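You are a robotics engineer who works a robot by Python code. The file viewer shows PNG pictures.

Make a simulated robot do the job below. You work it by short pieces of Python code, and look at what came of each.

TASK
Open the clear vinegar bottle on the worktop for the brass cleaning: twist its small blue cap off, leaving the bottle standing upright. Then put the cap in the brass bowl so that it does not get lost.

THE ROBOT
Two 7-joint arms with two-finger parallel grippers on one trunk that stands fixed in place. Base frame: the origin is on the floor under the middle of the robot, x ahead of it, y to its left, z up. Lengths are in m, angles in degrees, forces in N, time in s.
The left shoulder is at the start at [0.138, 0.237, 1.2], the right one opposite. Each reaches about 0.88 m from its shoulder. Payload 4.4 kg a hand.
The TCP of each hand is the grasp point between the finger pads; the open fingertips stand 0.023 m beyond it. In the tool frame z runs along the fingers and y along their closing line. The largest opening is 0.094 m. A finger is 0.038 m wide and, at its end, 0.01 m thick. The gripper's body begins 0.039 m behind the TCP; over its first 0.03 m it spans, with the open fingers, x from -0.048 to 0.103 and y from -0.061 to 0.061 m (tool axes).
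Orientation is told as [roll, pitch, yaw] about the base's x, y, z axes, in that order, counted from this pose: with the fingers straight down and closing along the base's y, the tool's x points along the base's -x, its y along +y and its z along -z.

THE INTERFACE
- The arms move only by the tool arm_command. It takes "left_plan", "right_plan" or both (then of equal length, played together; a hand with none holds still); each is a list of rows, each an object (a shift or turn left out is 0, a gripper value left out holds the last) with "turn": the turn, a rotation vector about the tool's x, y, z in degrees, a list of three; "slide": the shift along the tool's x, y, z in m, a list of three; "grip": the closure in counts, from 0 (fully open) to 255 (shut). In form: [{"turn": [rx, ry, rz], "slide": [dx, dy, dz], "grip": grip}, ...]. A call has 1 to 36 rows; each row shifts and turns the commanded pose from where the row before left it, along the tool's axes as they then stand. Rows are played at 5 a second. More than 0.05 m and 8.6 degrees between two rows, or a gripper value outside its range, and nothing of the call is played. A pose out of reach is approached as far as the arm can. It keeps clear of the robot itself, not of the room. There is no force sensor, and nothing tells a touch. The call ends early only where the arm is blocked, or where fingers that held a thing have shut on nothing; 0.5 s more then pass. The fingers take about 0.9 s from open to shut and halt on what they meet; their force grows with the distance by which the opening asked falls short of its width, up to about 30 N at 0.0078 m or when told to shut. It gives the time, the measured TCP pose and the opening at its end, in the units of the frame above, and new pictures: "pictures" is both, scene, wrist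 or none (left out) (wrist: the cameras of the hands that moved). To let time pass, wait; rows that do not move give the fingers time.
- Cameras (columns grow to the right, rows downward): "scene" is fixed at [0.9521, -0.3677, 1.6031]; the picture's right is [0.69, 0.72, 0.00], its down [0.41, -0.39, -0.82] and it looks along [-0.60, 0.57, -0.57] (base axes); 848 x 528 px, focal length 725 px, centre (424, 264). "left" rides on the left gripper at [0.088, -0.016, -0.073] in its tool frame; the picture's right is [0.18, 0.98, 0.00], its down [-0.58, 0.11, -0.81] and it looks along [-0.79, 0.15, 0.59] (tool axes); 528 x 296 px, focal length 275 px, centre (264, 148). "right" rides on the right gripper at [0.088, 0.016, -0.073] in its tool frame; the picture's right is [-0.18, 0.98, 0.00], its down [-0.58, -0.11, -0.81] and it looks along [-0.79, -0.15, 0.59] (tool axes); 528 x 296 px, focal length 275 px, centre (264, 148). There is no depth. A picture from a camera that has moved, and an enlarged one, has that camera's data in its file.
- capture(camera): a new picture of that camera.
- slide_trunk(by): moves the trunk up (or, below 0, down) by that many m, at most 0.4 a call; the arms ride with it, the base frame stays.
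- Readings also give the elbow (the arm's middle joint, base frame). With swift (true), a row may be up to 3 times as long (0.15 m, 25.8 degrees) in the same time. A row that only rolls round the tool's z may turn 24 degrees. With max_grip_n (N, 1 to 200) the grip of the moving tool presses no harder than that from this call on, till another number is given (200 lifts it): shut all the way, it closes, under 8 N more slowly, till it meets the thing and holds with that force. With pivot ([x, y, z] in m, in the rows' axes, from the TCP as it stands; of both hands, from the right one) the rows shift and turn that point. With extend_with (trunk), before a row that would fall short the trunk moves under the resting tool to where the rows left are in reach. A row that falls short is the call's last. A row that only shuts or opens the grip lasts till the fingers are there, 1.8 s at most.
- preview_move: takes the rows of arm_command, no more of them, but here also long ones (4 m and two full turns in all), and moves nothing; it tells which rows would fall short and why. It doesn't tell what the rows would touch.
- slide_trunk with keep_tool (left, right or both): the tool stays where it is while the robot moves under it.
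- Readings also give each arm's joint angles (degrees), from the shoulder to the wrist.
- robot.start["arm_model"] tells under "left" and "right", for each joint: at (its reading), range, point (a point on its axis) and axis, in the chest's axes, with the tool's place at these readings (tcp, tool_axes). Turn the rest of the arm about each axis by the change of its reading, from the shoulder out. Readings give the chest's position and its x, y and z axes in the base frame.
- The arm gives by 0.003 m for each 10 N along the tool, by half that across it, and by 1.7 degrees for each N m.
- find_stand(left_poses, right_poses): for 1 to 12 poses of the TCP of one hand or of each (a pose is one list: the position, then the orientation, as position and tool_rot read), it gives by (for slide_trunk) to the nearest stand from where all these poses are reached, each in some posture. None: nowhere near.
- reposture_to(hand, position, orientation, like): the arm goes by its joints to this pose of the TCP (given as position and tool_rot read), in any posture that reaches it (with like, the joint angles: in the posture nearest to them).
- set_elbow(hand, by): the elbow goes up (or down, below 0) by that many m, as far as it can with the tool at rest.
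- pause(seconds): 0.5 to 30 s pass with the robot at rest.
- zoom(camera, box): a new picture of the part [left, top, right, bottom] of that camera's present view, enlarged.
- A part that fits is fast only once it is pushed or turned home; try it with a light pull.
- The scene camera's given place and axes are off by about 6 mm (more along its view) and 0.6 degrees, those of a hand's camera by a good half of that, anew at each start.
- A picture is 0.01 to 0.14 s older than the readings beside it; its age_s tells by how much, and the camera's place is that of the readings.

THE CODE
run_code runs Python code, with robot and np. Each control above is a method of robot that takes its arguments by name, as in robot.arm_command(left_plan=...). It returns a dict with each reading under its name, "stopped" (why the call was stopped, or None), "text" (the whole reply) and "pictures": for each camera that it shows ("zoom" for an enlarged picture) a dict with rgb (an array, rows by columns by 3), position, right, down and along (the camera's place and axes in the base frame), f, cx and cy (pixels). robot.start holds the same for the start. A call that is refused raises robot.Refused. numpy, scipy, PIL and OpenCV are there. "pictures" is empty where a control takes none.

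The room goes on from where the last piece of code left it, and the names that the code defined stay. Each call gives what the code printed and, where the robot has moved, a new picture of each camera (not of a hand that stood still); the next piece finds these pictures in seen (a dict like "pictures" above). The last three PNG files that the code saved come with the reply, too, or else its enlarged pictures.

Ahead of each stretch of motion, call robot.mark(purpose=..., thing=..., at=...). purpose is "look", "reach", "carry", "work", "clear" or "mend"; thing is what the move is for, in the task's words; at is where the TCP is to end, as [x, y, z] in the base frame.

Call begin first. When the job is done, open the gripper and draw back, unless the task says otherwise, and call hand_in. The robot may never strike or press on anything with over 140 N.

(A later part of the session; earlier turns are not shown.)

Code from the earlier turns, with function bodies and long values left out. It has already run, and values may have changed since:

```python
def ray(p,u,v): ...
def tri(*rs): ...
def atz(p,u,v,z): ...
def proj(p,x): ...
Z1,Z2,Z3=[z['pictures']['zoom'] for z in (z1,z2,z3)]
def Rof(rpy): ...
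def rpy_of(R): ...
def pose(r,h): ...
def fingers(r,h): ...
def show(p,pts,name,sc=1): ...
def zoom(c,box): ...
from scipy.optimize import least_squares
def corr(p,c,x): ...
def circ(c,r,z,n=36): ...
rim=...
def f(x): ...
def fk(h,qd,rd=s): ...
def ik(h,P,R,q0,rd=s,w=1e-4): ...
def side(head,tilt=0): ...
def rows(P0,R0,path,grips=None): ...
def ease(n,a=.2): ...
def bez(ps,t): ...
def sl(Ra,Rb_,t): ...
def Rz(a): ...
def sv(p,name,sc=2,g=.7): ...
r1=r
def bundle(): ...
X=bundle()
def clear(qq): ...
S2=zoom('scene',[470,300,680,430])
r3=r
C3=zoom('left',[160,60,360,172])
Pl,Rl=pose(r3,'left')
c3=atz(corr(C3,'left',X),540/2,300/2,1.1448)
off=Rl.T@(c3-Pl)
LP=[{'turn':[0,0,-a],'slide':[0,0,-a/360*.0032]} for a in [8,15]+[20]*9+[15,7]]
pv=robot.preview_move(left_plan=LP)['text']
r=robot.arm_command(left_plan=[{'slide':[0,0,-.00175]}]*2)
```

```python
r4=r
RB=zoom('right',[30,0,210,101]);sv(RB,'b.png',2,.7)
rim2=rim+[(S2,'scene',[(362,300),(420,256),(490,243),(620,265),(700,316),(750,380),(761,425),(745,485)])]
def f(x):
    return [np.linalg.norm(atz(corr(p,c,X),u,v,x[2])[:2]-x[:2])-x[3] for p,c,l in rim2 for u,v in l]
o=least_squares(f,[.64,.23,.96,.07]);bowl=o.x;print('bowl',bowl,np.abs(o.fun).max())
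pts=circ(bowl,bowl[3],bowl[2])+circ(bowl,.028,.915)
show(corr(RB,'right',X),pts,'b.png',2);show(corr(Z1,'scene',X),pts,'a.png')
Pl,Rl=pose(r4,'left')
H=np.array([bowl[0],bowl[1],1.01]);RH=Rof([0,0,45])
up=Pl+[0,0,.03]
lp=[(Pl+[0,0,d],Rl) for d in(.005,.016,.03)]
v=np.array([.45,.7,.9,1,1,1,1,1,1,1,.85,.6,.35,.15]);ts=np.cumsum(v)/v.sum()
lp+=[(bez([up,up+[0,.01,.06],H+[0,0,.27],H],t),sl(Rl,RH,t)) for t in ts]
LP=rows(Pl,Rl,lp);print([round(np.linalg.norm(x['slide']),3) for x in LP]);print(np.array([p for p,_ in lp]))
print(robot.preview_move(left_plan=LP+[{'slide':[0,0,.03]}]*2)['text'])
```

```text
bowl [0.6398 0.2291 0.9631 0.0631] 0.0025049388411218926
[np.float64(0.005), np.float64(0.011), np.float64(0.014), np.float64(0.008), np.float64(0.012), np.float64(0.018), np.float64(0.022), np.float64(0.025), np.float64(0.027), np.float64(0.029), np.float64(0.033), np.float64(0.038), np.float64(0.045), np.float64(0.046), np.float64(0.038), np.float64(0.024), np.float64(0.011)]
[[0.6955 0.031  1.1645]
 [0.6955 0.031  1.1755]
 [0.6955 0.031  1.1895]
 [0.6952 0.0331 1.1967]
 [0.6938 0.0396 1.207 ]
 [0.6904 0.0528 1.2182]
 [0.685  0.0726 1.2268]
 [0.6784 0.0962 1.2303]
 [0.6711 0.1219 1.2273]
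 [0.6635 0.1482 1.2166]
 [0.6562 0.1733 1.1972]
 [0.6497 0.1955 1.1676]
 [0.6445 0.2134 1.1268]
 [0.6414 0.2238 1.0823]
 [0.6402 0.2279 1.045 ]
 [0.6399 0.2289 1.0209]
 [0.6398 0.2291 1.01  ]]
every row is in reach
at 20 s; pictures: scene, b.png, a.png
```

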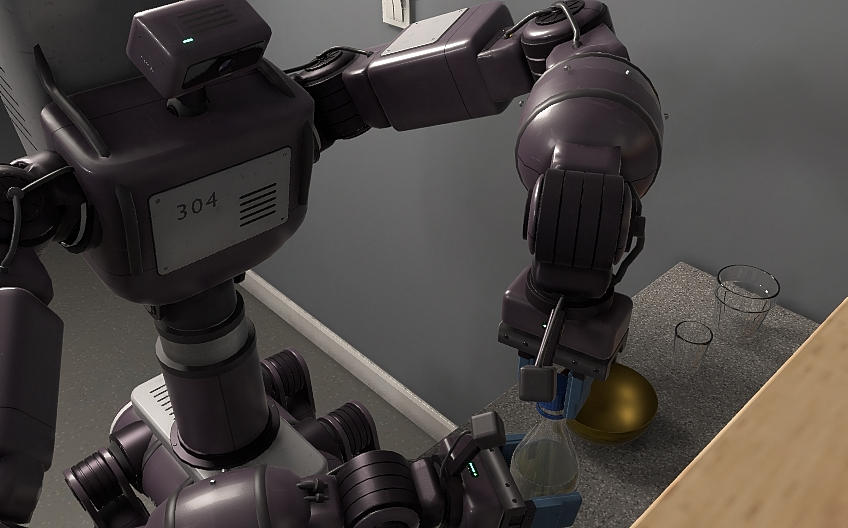

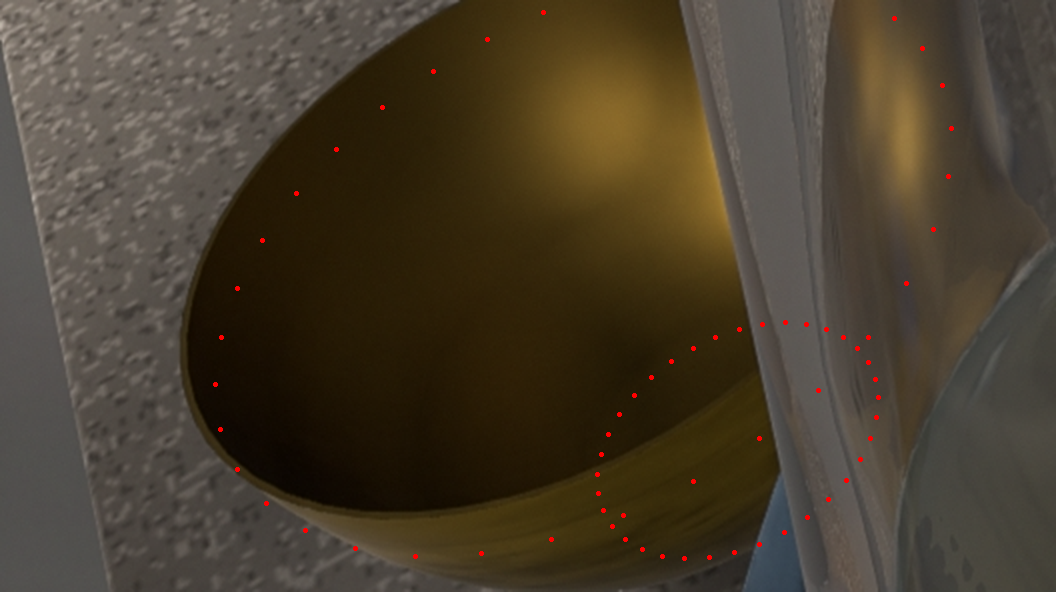

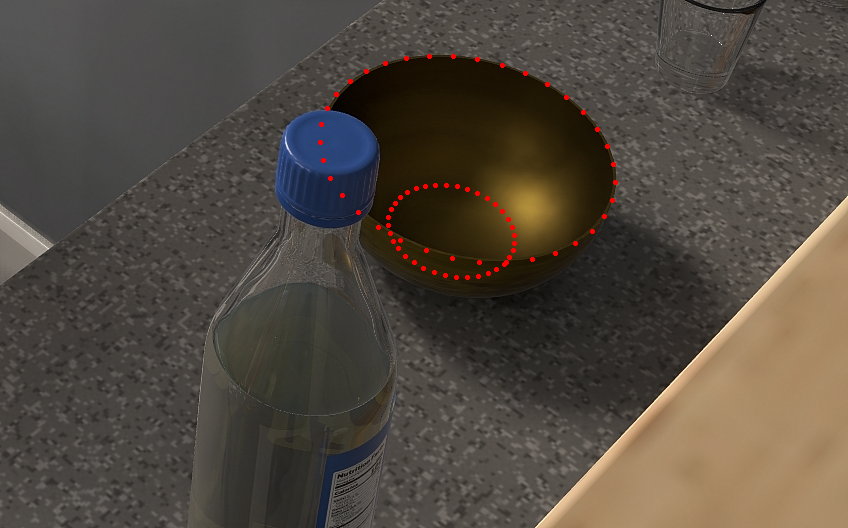

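```python
H=np.array([.638,.230,1.01])
lp=[(Pl+[0,0,d],Rl) for d in(.005,.014,.024)];up=lp[-1][0]
v=np.array([.8,.9,1,1,1,1,1,1,1,.95,.8,.6,.35,.15]);ts=np.cumsum(v)/v.sum()
lp+=[(bez([up,up+[0,.005,.05],H+[0,0,.24],H],t),sl(Rl,RH,t)) for t in ts]
LP=rows(Pl,Rl,lp)
pv=robot.preview_move(left_plan=LP)['text'];assert 'every row' in pv
robot.mark(purpose='carry',thing='small blue cap to the brass bowl',at=[float(v) for v in H])
r=robot.arm_command(left_plan=LP);print(r['text']);r5=r
L5=robot.capture(camera='left')['pictures']['left'];sv(L5,'a.png',2,.6)
S5=zoom('scene',[500,330,700,455]);sv(S5,'c.png',1,.7)
R5=zoom('right',[30,0,210,101]);sv(R5,'b.png',2,.7)
```

```text
time: 23.6
left_position: [0.6364, 0.23, 1.0098]
left_tool_rot: [0.2, 0.2, 45.3]
left_width: 0.0306
left_joint angles: [101.4, 68.4, -91.1, 102.8, 98.2, -74.3, 99.3]
left_elbow: [0.4147, 0.4814, 1.2608]
right_position: [0.6941, 0.0273, 1.0241]
right_tool_rot: [-0.1, 80.1, -118.1]
right_width: 0.0638
right_joint angles: [63.4, 40.0, -49.0, 98.3, -113.3, 18.9, -4.0]
right_elbow: [0.4272, -0.4006, 1.0139]
left joints allow a turn about the tool's z of: [270.0, -70.0]
trunk travel left (down, up): [-0.192, 0.196]
chest position: [0.0924, -0.0002, 1.1843]
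chest axes: [[0.9706, 0.0, -0.2406], [0.0, 1.0, 0.0], [0.2406, 0.0, 0.9706]]
at 24 s; pictures: scene, left, a.png, c.png, b.png
```

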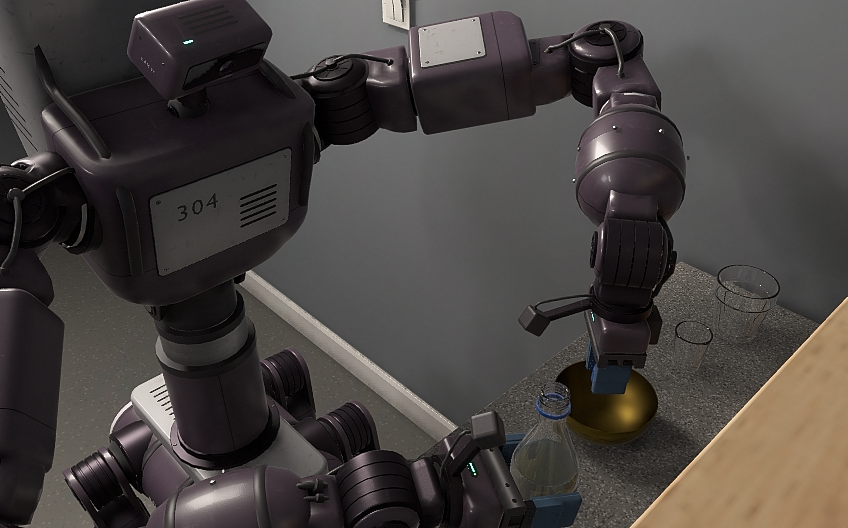

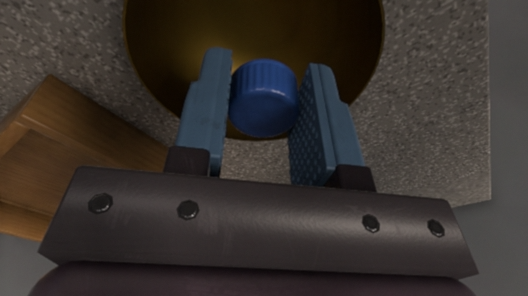

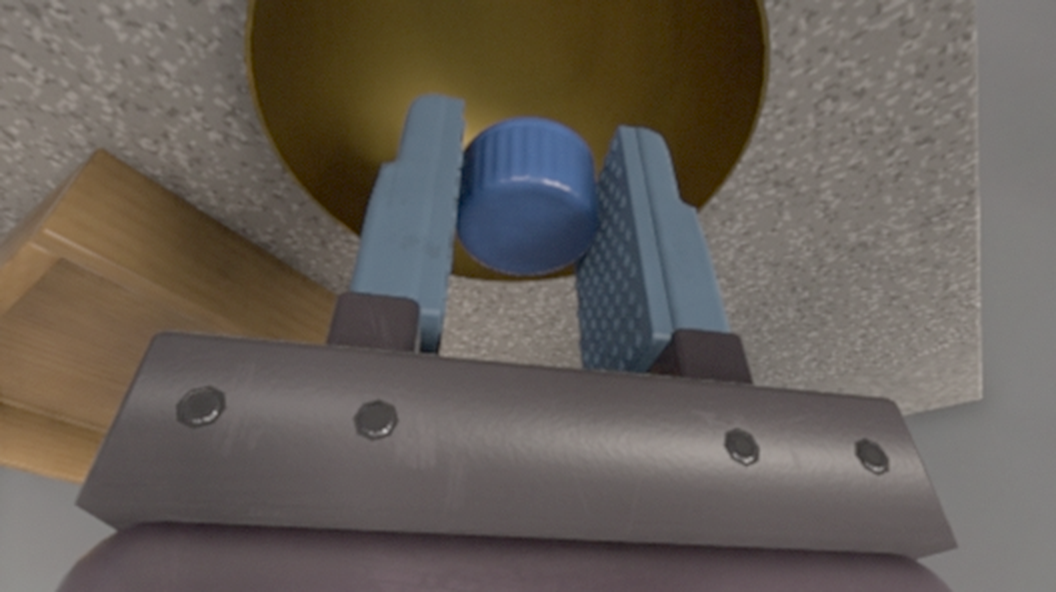

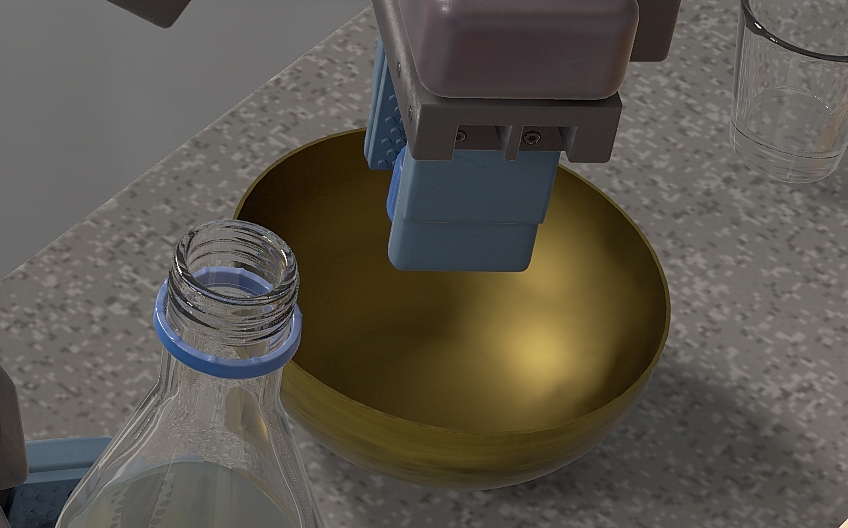

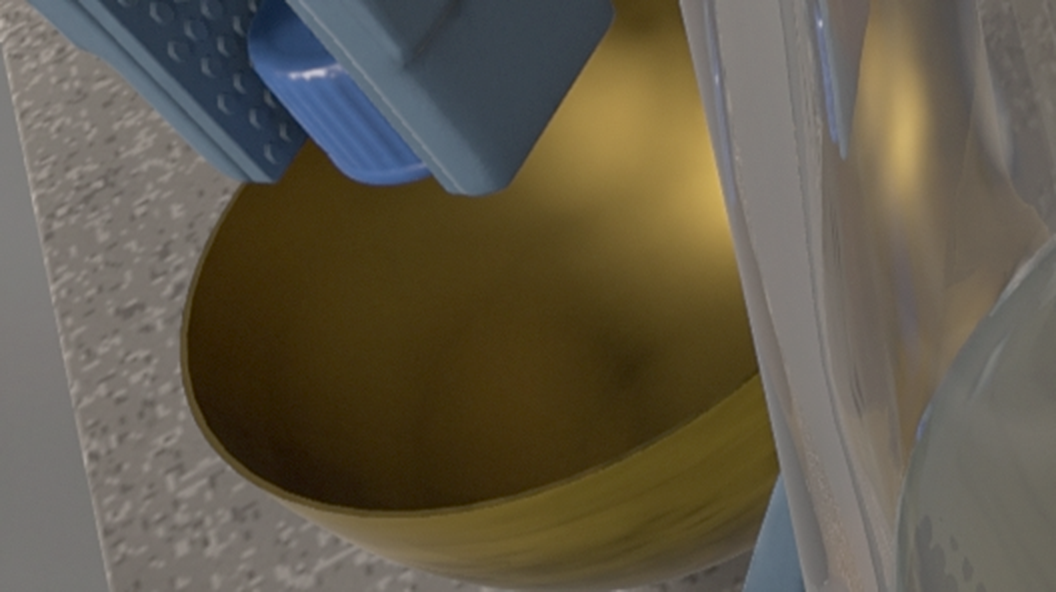

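```python
import cv2
rim3=[rim[0],rim2[-1],(L5,'left',[(u/2,v/2) for u,v in[(249,10),(247,60),(262,130),(300,190),(355,236),(510,281),(703,210),(750,140),(770,60),(767,10)]]),
(R5,'right',[(u/2,v/2) for u,v in[(215,228),(181,340),(200,432),(280,498),(400,517),(540,493),(660,440),(750,385)]])]
def f(x):
    return [np.linalg.norm(atz(corr(p,c,X),u,v,x[2])[:2]-x[:2])-x[3] for p,c,l in rim3 for u,v in l]
o=least_squares(f,[.64,.23,.96,.07]);bowl=o.x;print('bowl',bowl,np.abs(o.fun).max())
LZ=zoom('left',[340,0,528,106])
def ortho(p,z,x0,y0,n=140,st=.0005):
    xs,ys=np.meshgrid(x0+np.arange(n)*st,y0+np.arange(n)*st)
    uv=proj(p,np.stack([xs.ravel(),ys.ravel(),np.full(xs.size,z)],1)).reshape(n,n,2).astype(np.float32)
    g=cv2.remap(cv2.cvtColor(p['rgb'],cv2.COLOR_RGB2GRAY).astype(np.float32),uv[...,0]-.5,uv[...,1]-.5,cv2.INTER_LINEAR)
    return np.clip(cv2.GaussianBlur(g,(0,0),1)-cv2.GaussianBlur(g,(0,0),5),-8,8)
Ls,Ss=corr(LZ,'left',X),corr(S5,'scene',X)
z=.915;c=atz(Ls,300,120,z);print(c)
a=ortho(Ls,z,c[0]-.02,c[1]-.02,80);b=ortho(Ss,z,c[0]-.04,c[1]-.04,160)
m=cv2.matchTemplate(b,a,cv2.TM_CCOEFF_NORMED);j,i=np.unravel_index(m.argmax(),m.shape);c2=c+np.array([i-40,j-40,0])*.0005
print(m.max(),c2-c,tri(ray(Ls,300,120),ray(Ss,*proj(Ss,c2))))
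print('tray',tri(ray(corr(L5,'left',X),50,74.5),ray(corr(Z2,'left',X),409,159),ray(corr(Z3,'right',X),386,146)))
pts=circ(bowl,bowl[3],bowl[2])
for t in(30,45,60): pts+=circ(bowl,bowl[3]*np.cos(np.radians(t)),bowl[2]-(bowl[2]-.912)*np.sin(np.radians(t)))
show(Ss,pts,'a.png');show(corr(r1['pictures'].get('right',R5),'right',X),pts,'b.png',2)
```

```text
bowl [0.6401 0.2294 0.9662 0.0617] 0.007951223220175559
[0.5449 0.3162 0.915 ]
0.4291094 [ 0.001 -0.001  0.   ] (array([0.5442, 0.3183, 0.9123]), [0.0003, 0.0003])
tray (array([0.797 , 0.1815, 0.9101]), [0.0004, 0.0027, 0.0023])
at 24 s; pictures: a.png, b.png
```

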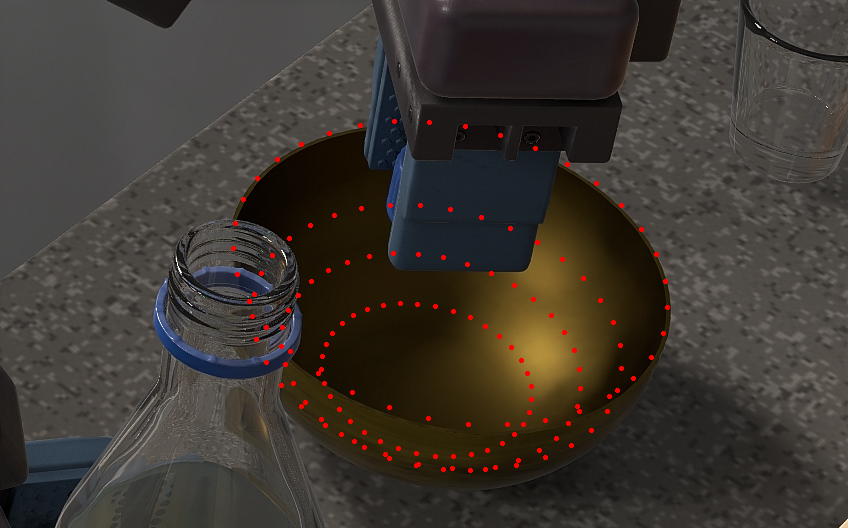

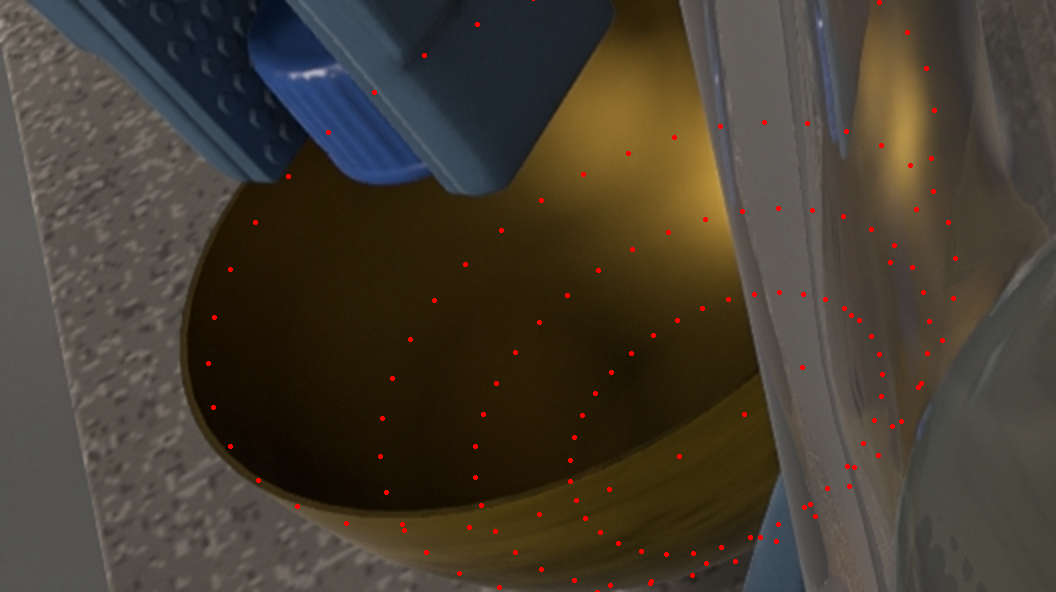

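```python
print(np.array(f(bowl)).round(4))
rim4=rim3+[rim[1],rim[2]]
def g(x):
    out=[]
    n=np.array([x[4],x[5],1.]);n/=np.linalg.norm(n)
    for p,c,l in rim4:
        for u,v in l:
            o,d=ray(corr(p,c,X),u,v);P=o+d*((x[:3]-o)@n)/(d@n);out.append(np.linalg.norm(P-x[:3])-x[3])
    return out
o=least_squares(g,[.64,.23,.96,.063,0,0]);print(o.x,np.abs(o.fun).max())
show(corr(R5,'right',X),fingers(r5,'left'),'b.png',2);show(Ss,fingers(r5,'left'),'a.png')
show(corr(L5,'left',X),circ(bowl,bowl[3],bowl[2]),'c.png',2)
```

```text
[-0.     -0.0003 -0.0009 -0.0015 -0.0012 -0.001  -0.0008  0.0009  0.0037
  0.0037  0.0039  0.0041  0.0032 -0.0004 -0.0003 -0.0016 -0.0024 -0.003
 -0.0008  0.0011  0.0041 -0.001  -0.0014 -0.0013 -0.0016 -0.0025 -0.0035
 -0.0006 -0.0007  0.0002  0.0007  0.008   0.0055  0.0031  0.0002 -0.0024
 -0.004  -0.005  -0.0044]
[0.6405 0.2291 0.9653 0.0623 0.0416 0.011 ] 0.006909566303210671
at 24 s; pictures: b.png, a.png, c.png
```

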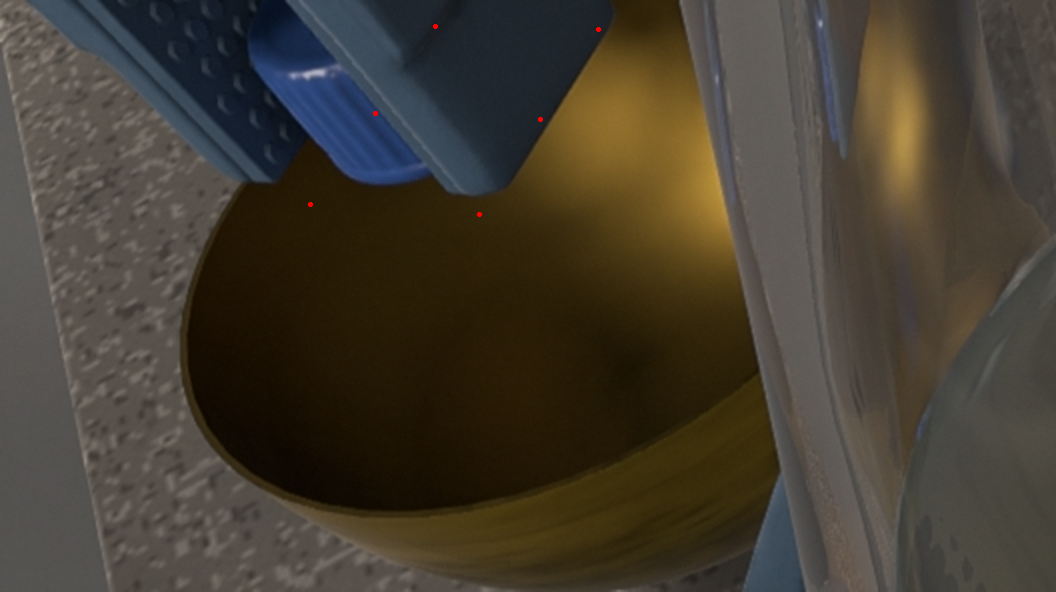

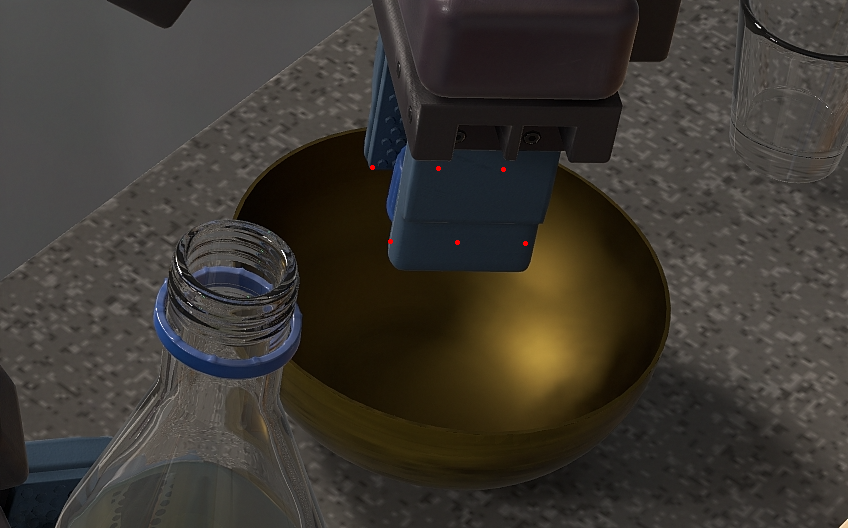

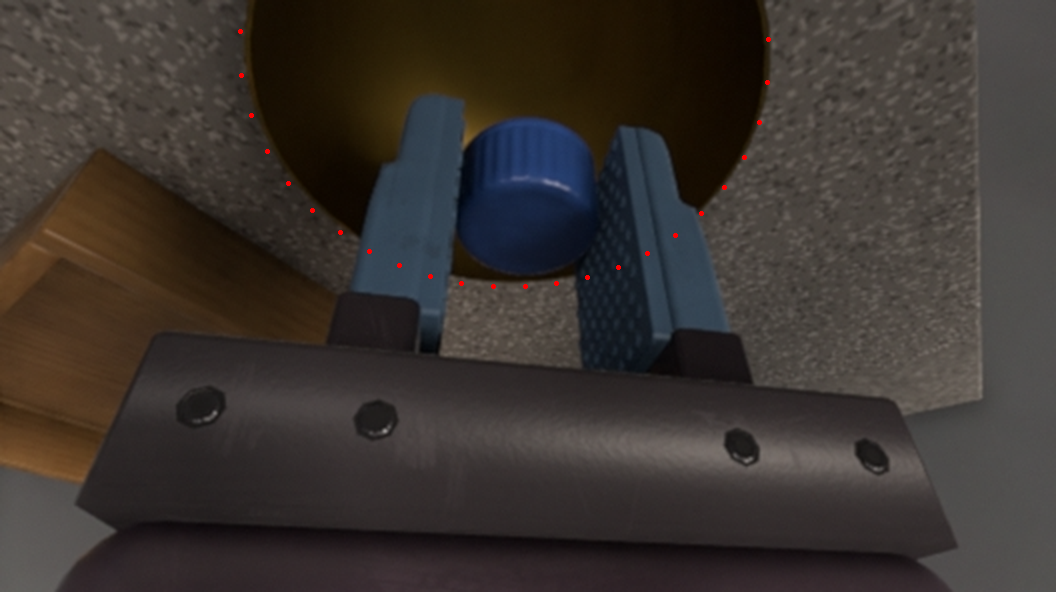

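```python
Pl,Rl=pose(r5,'left');D=np.array([.6393,.2285,.948])
lp=[(Pl+(D-Pl)*t,Rl) for t in(.12,.35,.6,.8,.94,1)]
robot.mark(purpose='carry',thing='small blue cap into the brass bowl',at=[float(v) for v in D])
r=robot.arm_command(left_plan=rows(Pl,Rl,lp));print(r['text']);r6=r
sv(zoom('scene',[500,330,700,455]),'c.png',1,.7)
sv(zoom('right',[30,0,210,101]),'b.png',2,.6)
sv(zoom('left',[130,0,410,157]),'a.png',2,.6)
```

```text
time: 25.2
left_position: [0.6399, 0.2287, 0.9483]
left_tool_rot: [0.2, 0.2, 45.3]
left_width: 0.0306
left_joint angles: [96.9, 65.1, -93.5, 100.4, 94.1, -69.0, 99.9]
left_elbow: [0.4281, 0.476, 1.2354]
right_position: [0.6942, 0.0272, 1.0241]
right_tool_rot: [-0.4, 80.0, -118.2]
right_width: 0.0638
right_joint angles: [63.4, 40.0, -49.0, 98.3, -113.2, 18.9, -4.0]
right_elbow: [0.4272, -0.4006, 1.0139]
left joints allow a turn about the tool's z of: [270.0, -70.0]
trunk travel left (down, up): [-0.192, 0.196]
chest position: [0.0923, -0.0003, 1.1844]
chest axes: [[0.9707, 0.0, -0.2402], [0.0, 1.0, 0.0001], [0.2402, -0.0001, 0.9707]]
at 25 s; pictures: scene, left, c.png, b.png, a.png
```

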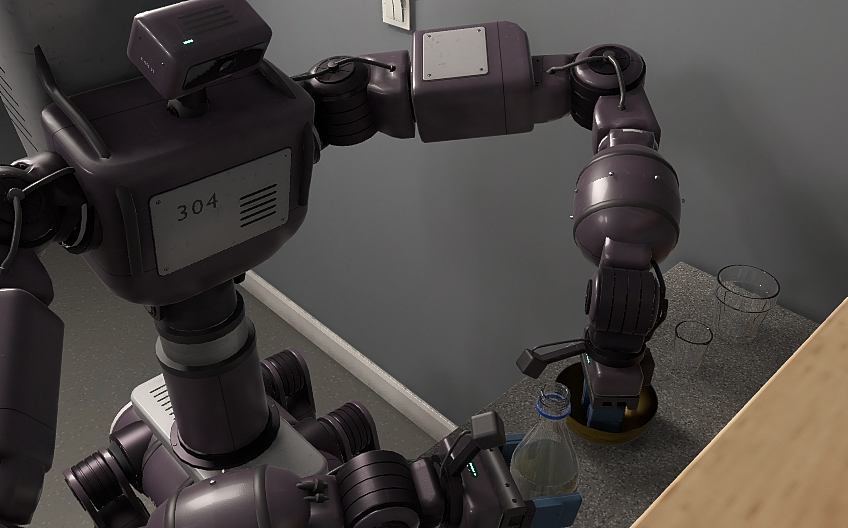

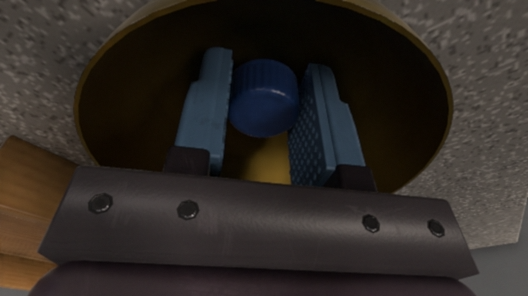

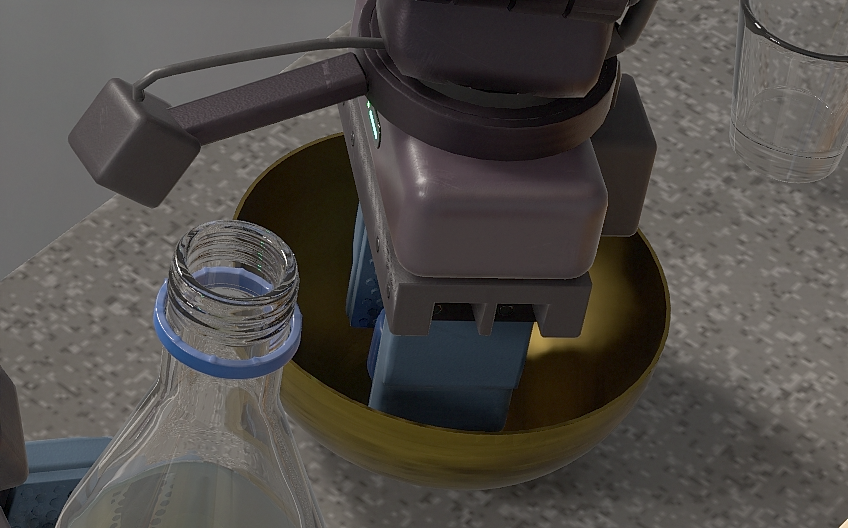

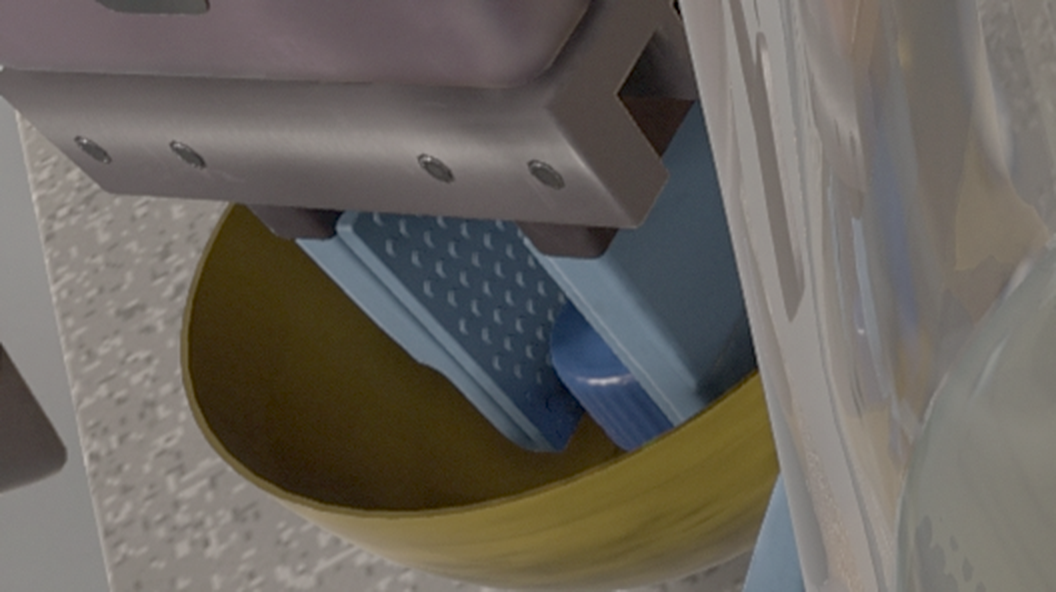

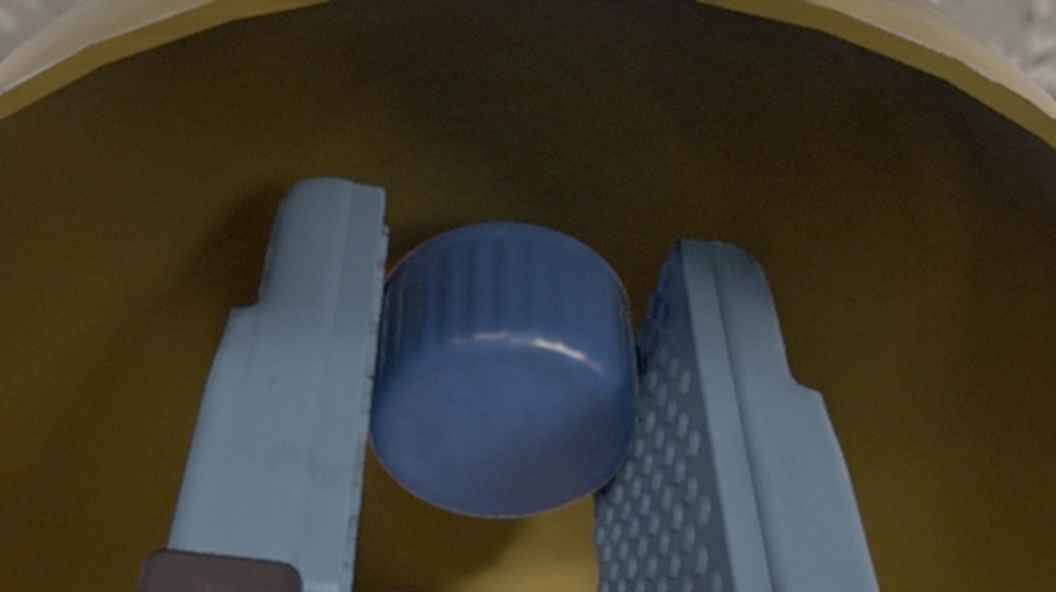

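```python
robot.mark(purpose='clear',thing='small blue cap and clear vinegar bottle',at=[float(v) for v in r6['left_position']])
r=robot.arm_command(left_plan=[{'grip':145}],right_plan=[{'grip':0}]);print(r['text']);r7=r
```

```text
time: 25.9
left_position: [0.64, 0.2286, 0.9484]
left_tool_rot: [0.0, 0.3, 45.3]
left_width: 0.0402
left_joint angles: [96.8, 65.2, -93.4, 100.5, 94.0, -68.8, 99.9]
left_elbow: [0.4284, 0.4742, 1.2334]
right_position: [0.6942, 0.0273, 1.0241]
right_tool_rot: [-0.4, 80.0, -118.2]
right_width: 0.0941
right_joint angles: [63.4, 40.0, -49.1, 98.2, -113.1, 18.9, -4.1]
right_elbow: [0.4272, -0.4006, 1.0139]
left joints allow a turn about the tool's z of: [270.0, -70.0]
right joints allow a turn about the tool's z of: [210.0, -230.0]
trunk travel left (down, up): [-0.192, 0.196]
chest position: [0.0922, -0.0001, 1.1844]
chest axes: [[0.9707, 0.0, -0.2402], [0.0, 1.0, -0.0001], [0.2402, 0.0001, 0.9707]]
at 26 s; pictures: scene, right, left
```

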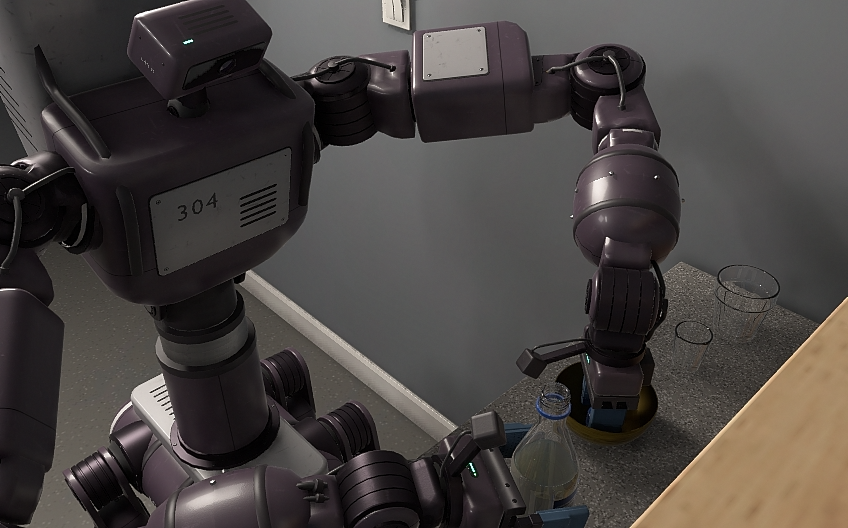

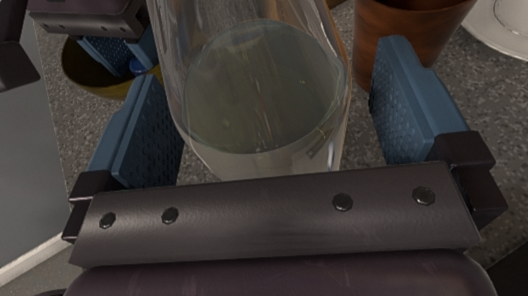

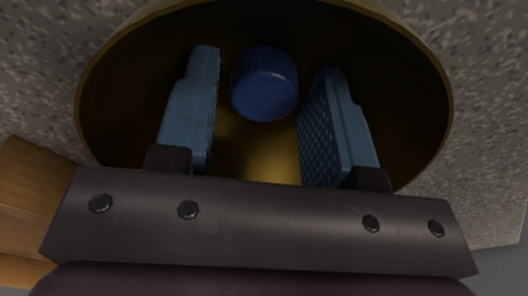

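```python
Pl,Rl=pose(r7,'left');Pr,Rr=pose(r7,'right')
ts=ease(9,.3);EL=Pl+[-.04,.02,.18];ER=Pr-Rr[:,2]*.15+[0,0,.02]
lp=[(bez([Pl,Pl+[0,0,.08],Pl+[0,0,.13],EL],t),Rl) for t in ts]
rp=[(bez([Pr,Pr-Rr[:,2]*.08,ER],t),Rr) for t in ts]
LP=rows(Pl,Rl,lp,[None]*4+[0]*5);RP=rows(Pr,Rr,rp)
pv=robot.preview_move(left_plan=LP,right_plan=RP)['text'];print(pv);assert 'every row' in pv
robot.mark(purpose='clear',thing='brass bowl and clear vinegar bottle',at=[float(v) for v in EL])
r=robot.arm_command(left_plan=LP,right_plan=RP);print(r['text'])
sv(zoom('scene',[480,340,700,528]),'c.png',1,1)
```

```text
every row is in reach
time: 28.2
left_position: [0.5987, 0.2488, 1.128]
left_tool_rot: [-0.2, 0.0, 45.2]
left_width: 0.0941
left_joint angles: [110.0, 77.4, -85.8, 109.1, 106.4, -84.6, 99.0]
left_elbow: [0.371, 0.5105, 1.3122]
right_position: [0.6264, -0.1017, 1.07]
right_tool_rot: [-0.4, 80.0, -118.2]
right_width: 0.0941
right_joint angles: [56.1, 63.8, -44.5, 117.5, -97.5, 15.0, -8.5]
right_elbow: [0.3536, -0.5263, 1.0776]
left joints allow a turn about the tool's z of: [270.0, -70.0]
right joints allow a turn about the tool's z of: [190.0, -230.0]
trunk travel left (down, up): [-0.192, 0.196]
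chest position: [0.092, -0.0002, 1.1847]
chest axes: [[0.9709, 0.0, -0.2394], [0.0, 1.0, 0.0], [0.2394, 0.0, 0.9709]]
at 28 s; pictures: scene, right, left, c.png
```

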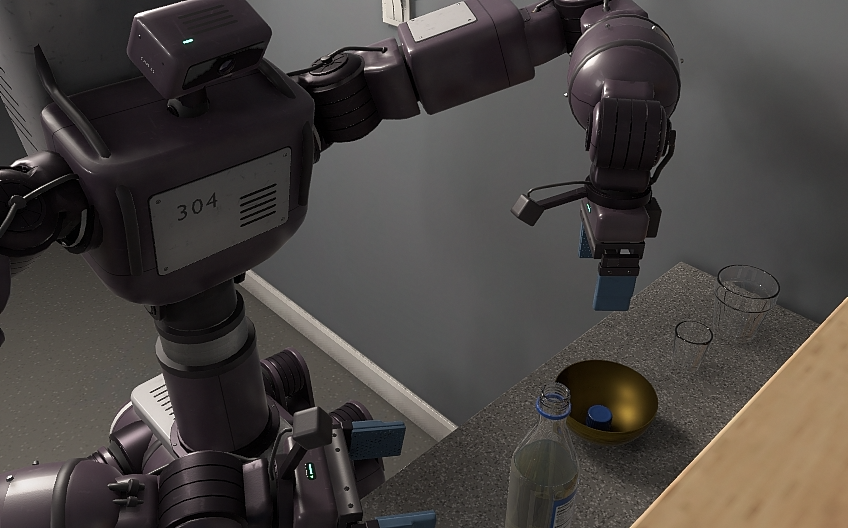

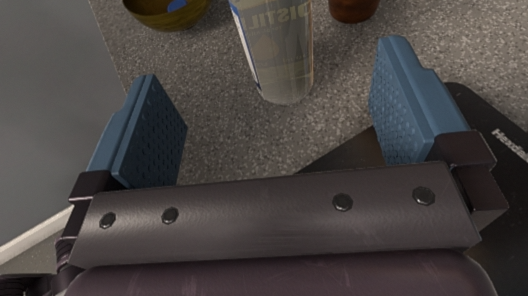

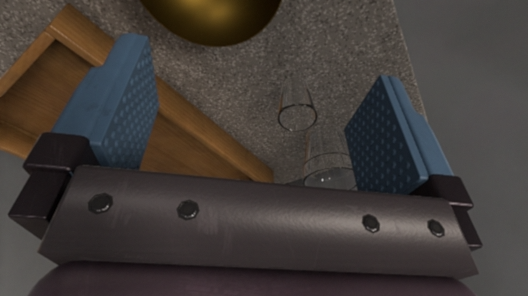

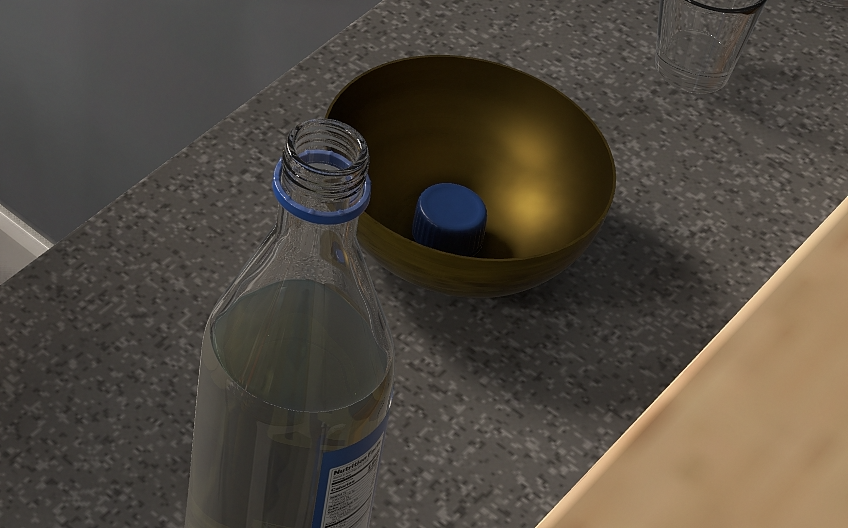

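Request:
hand_in()

```text
Handed in.
```

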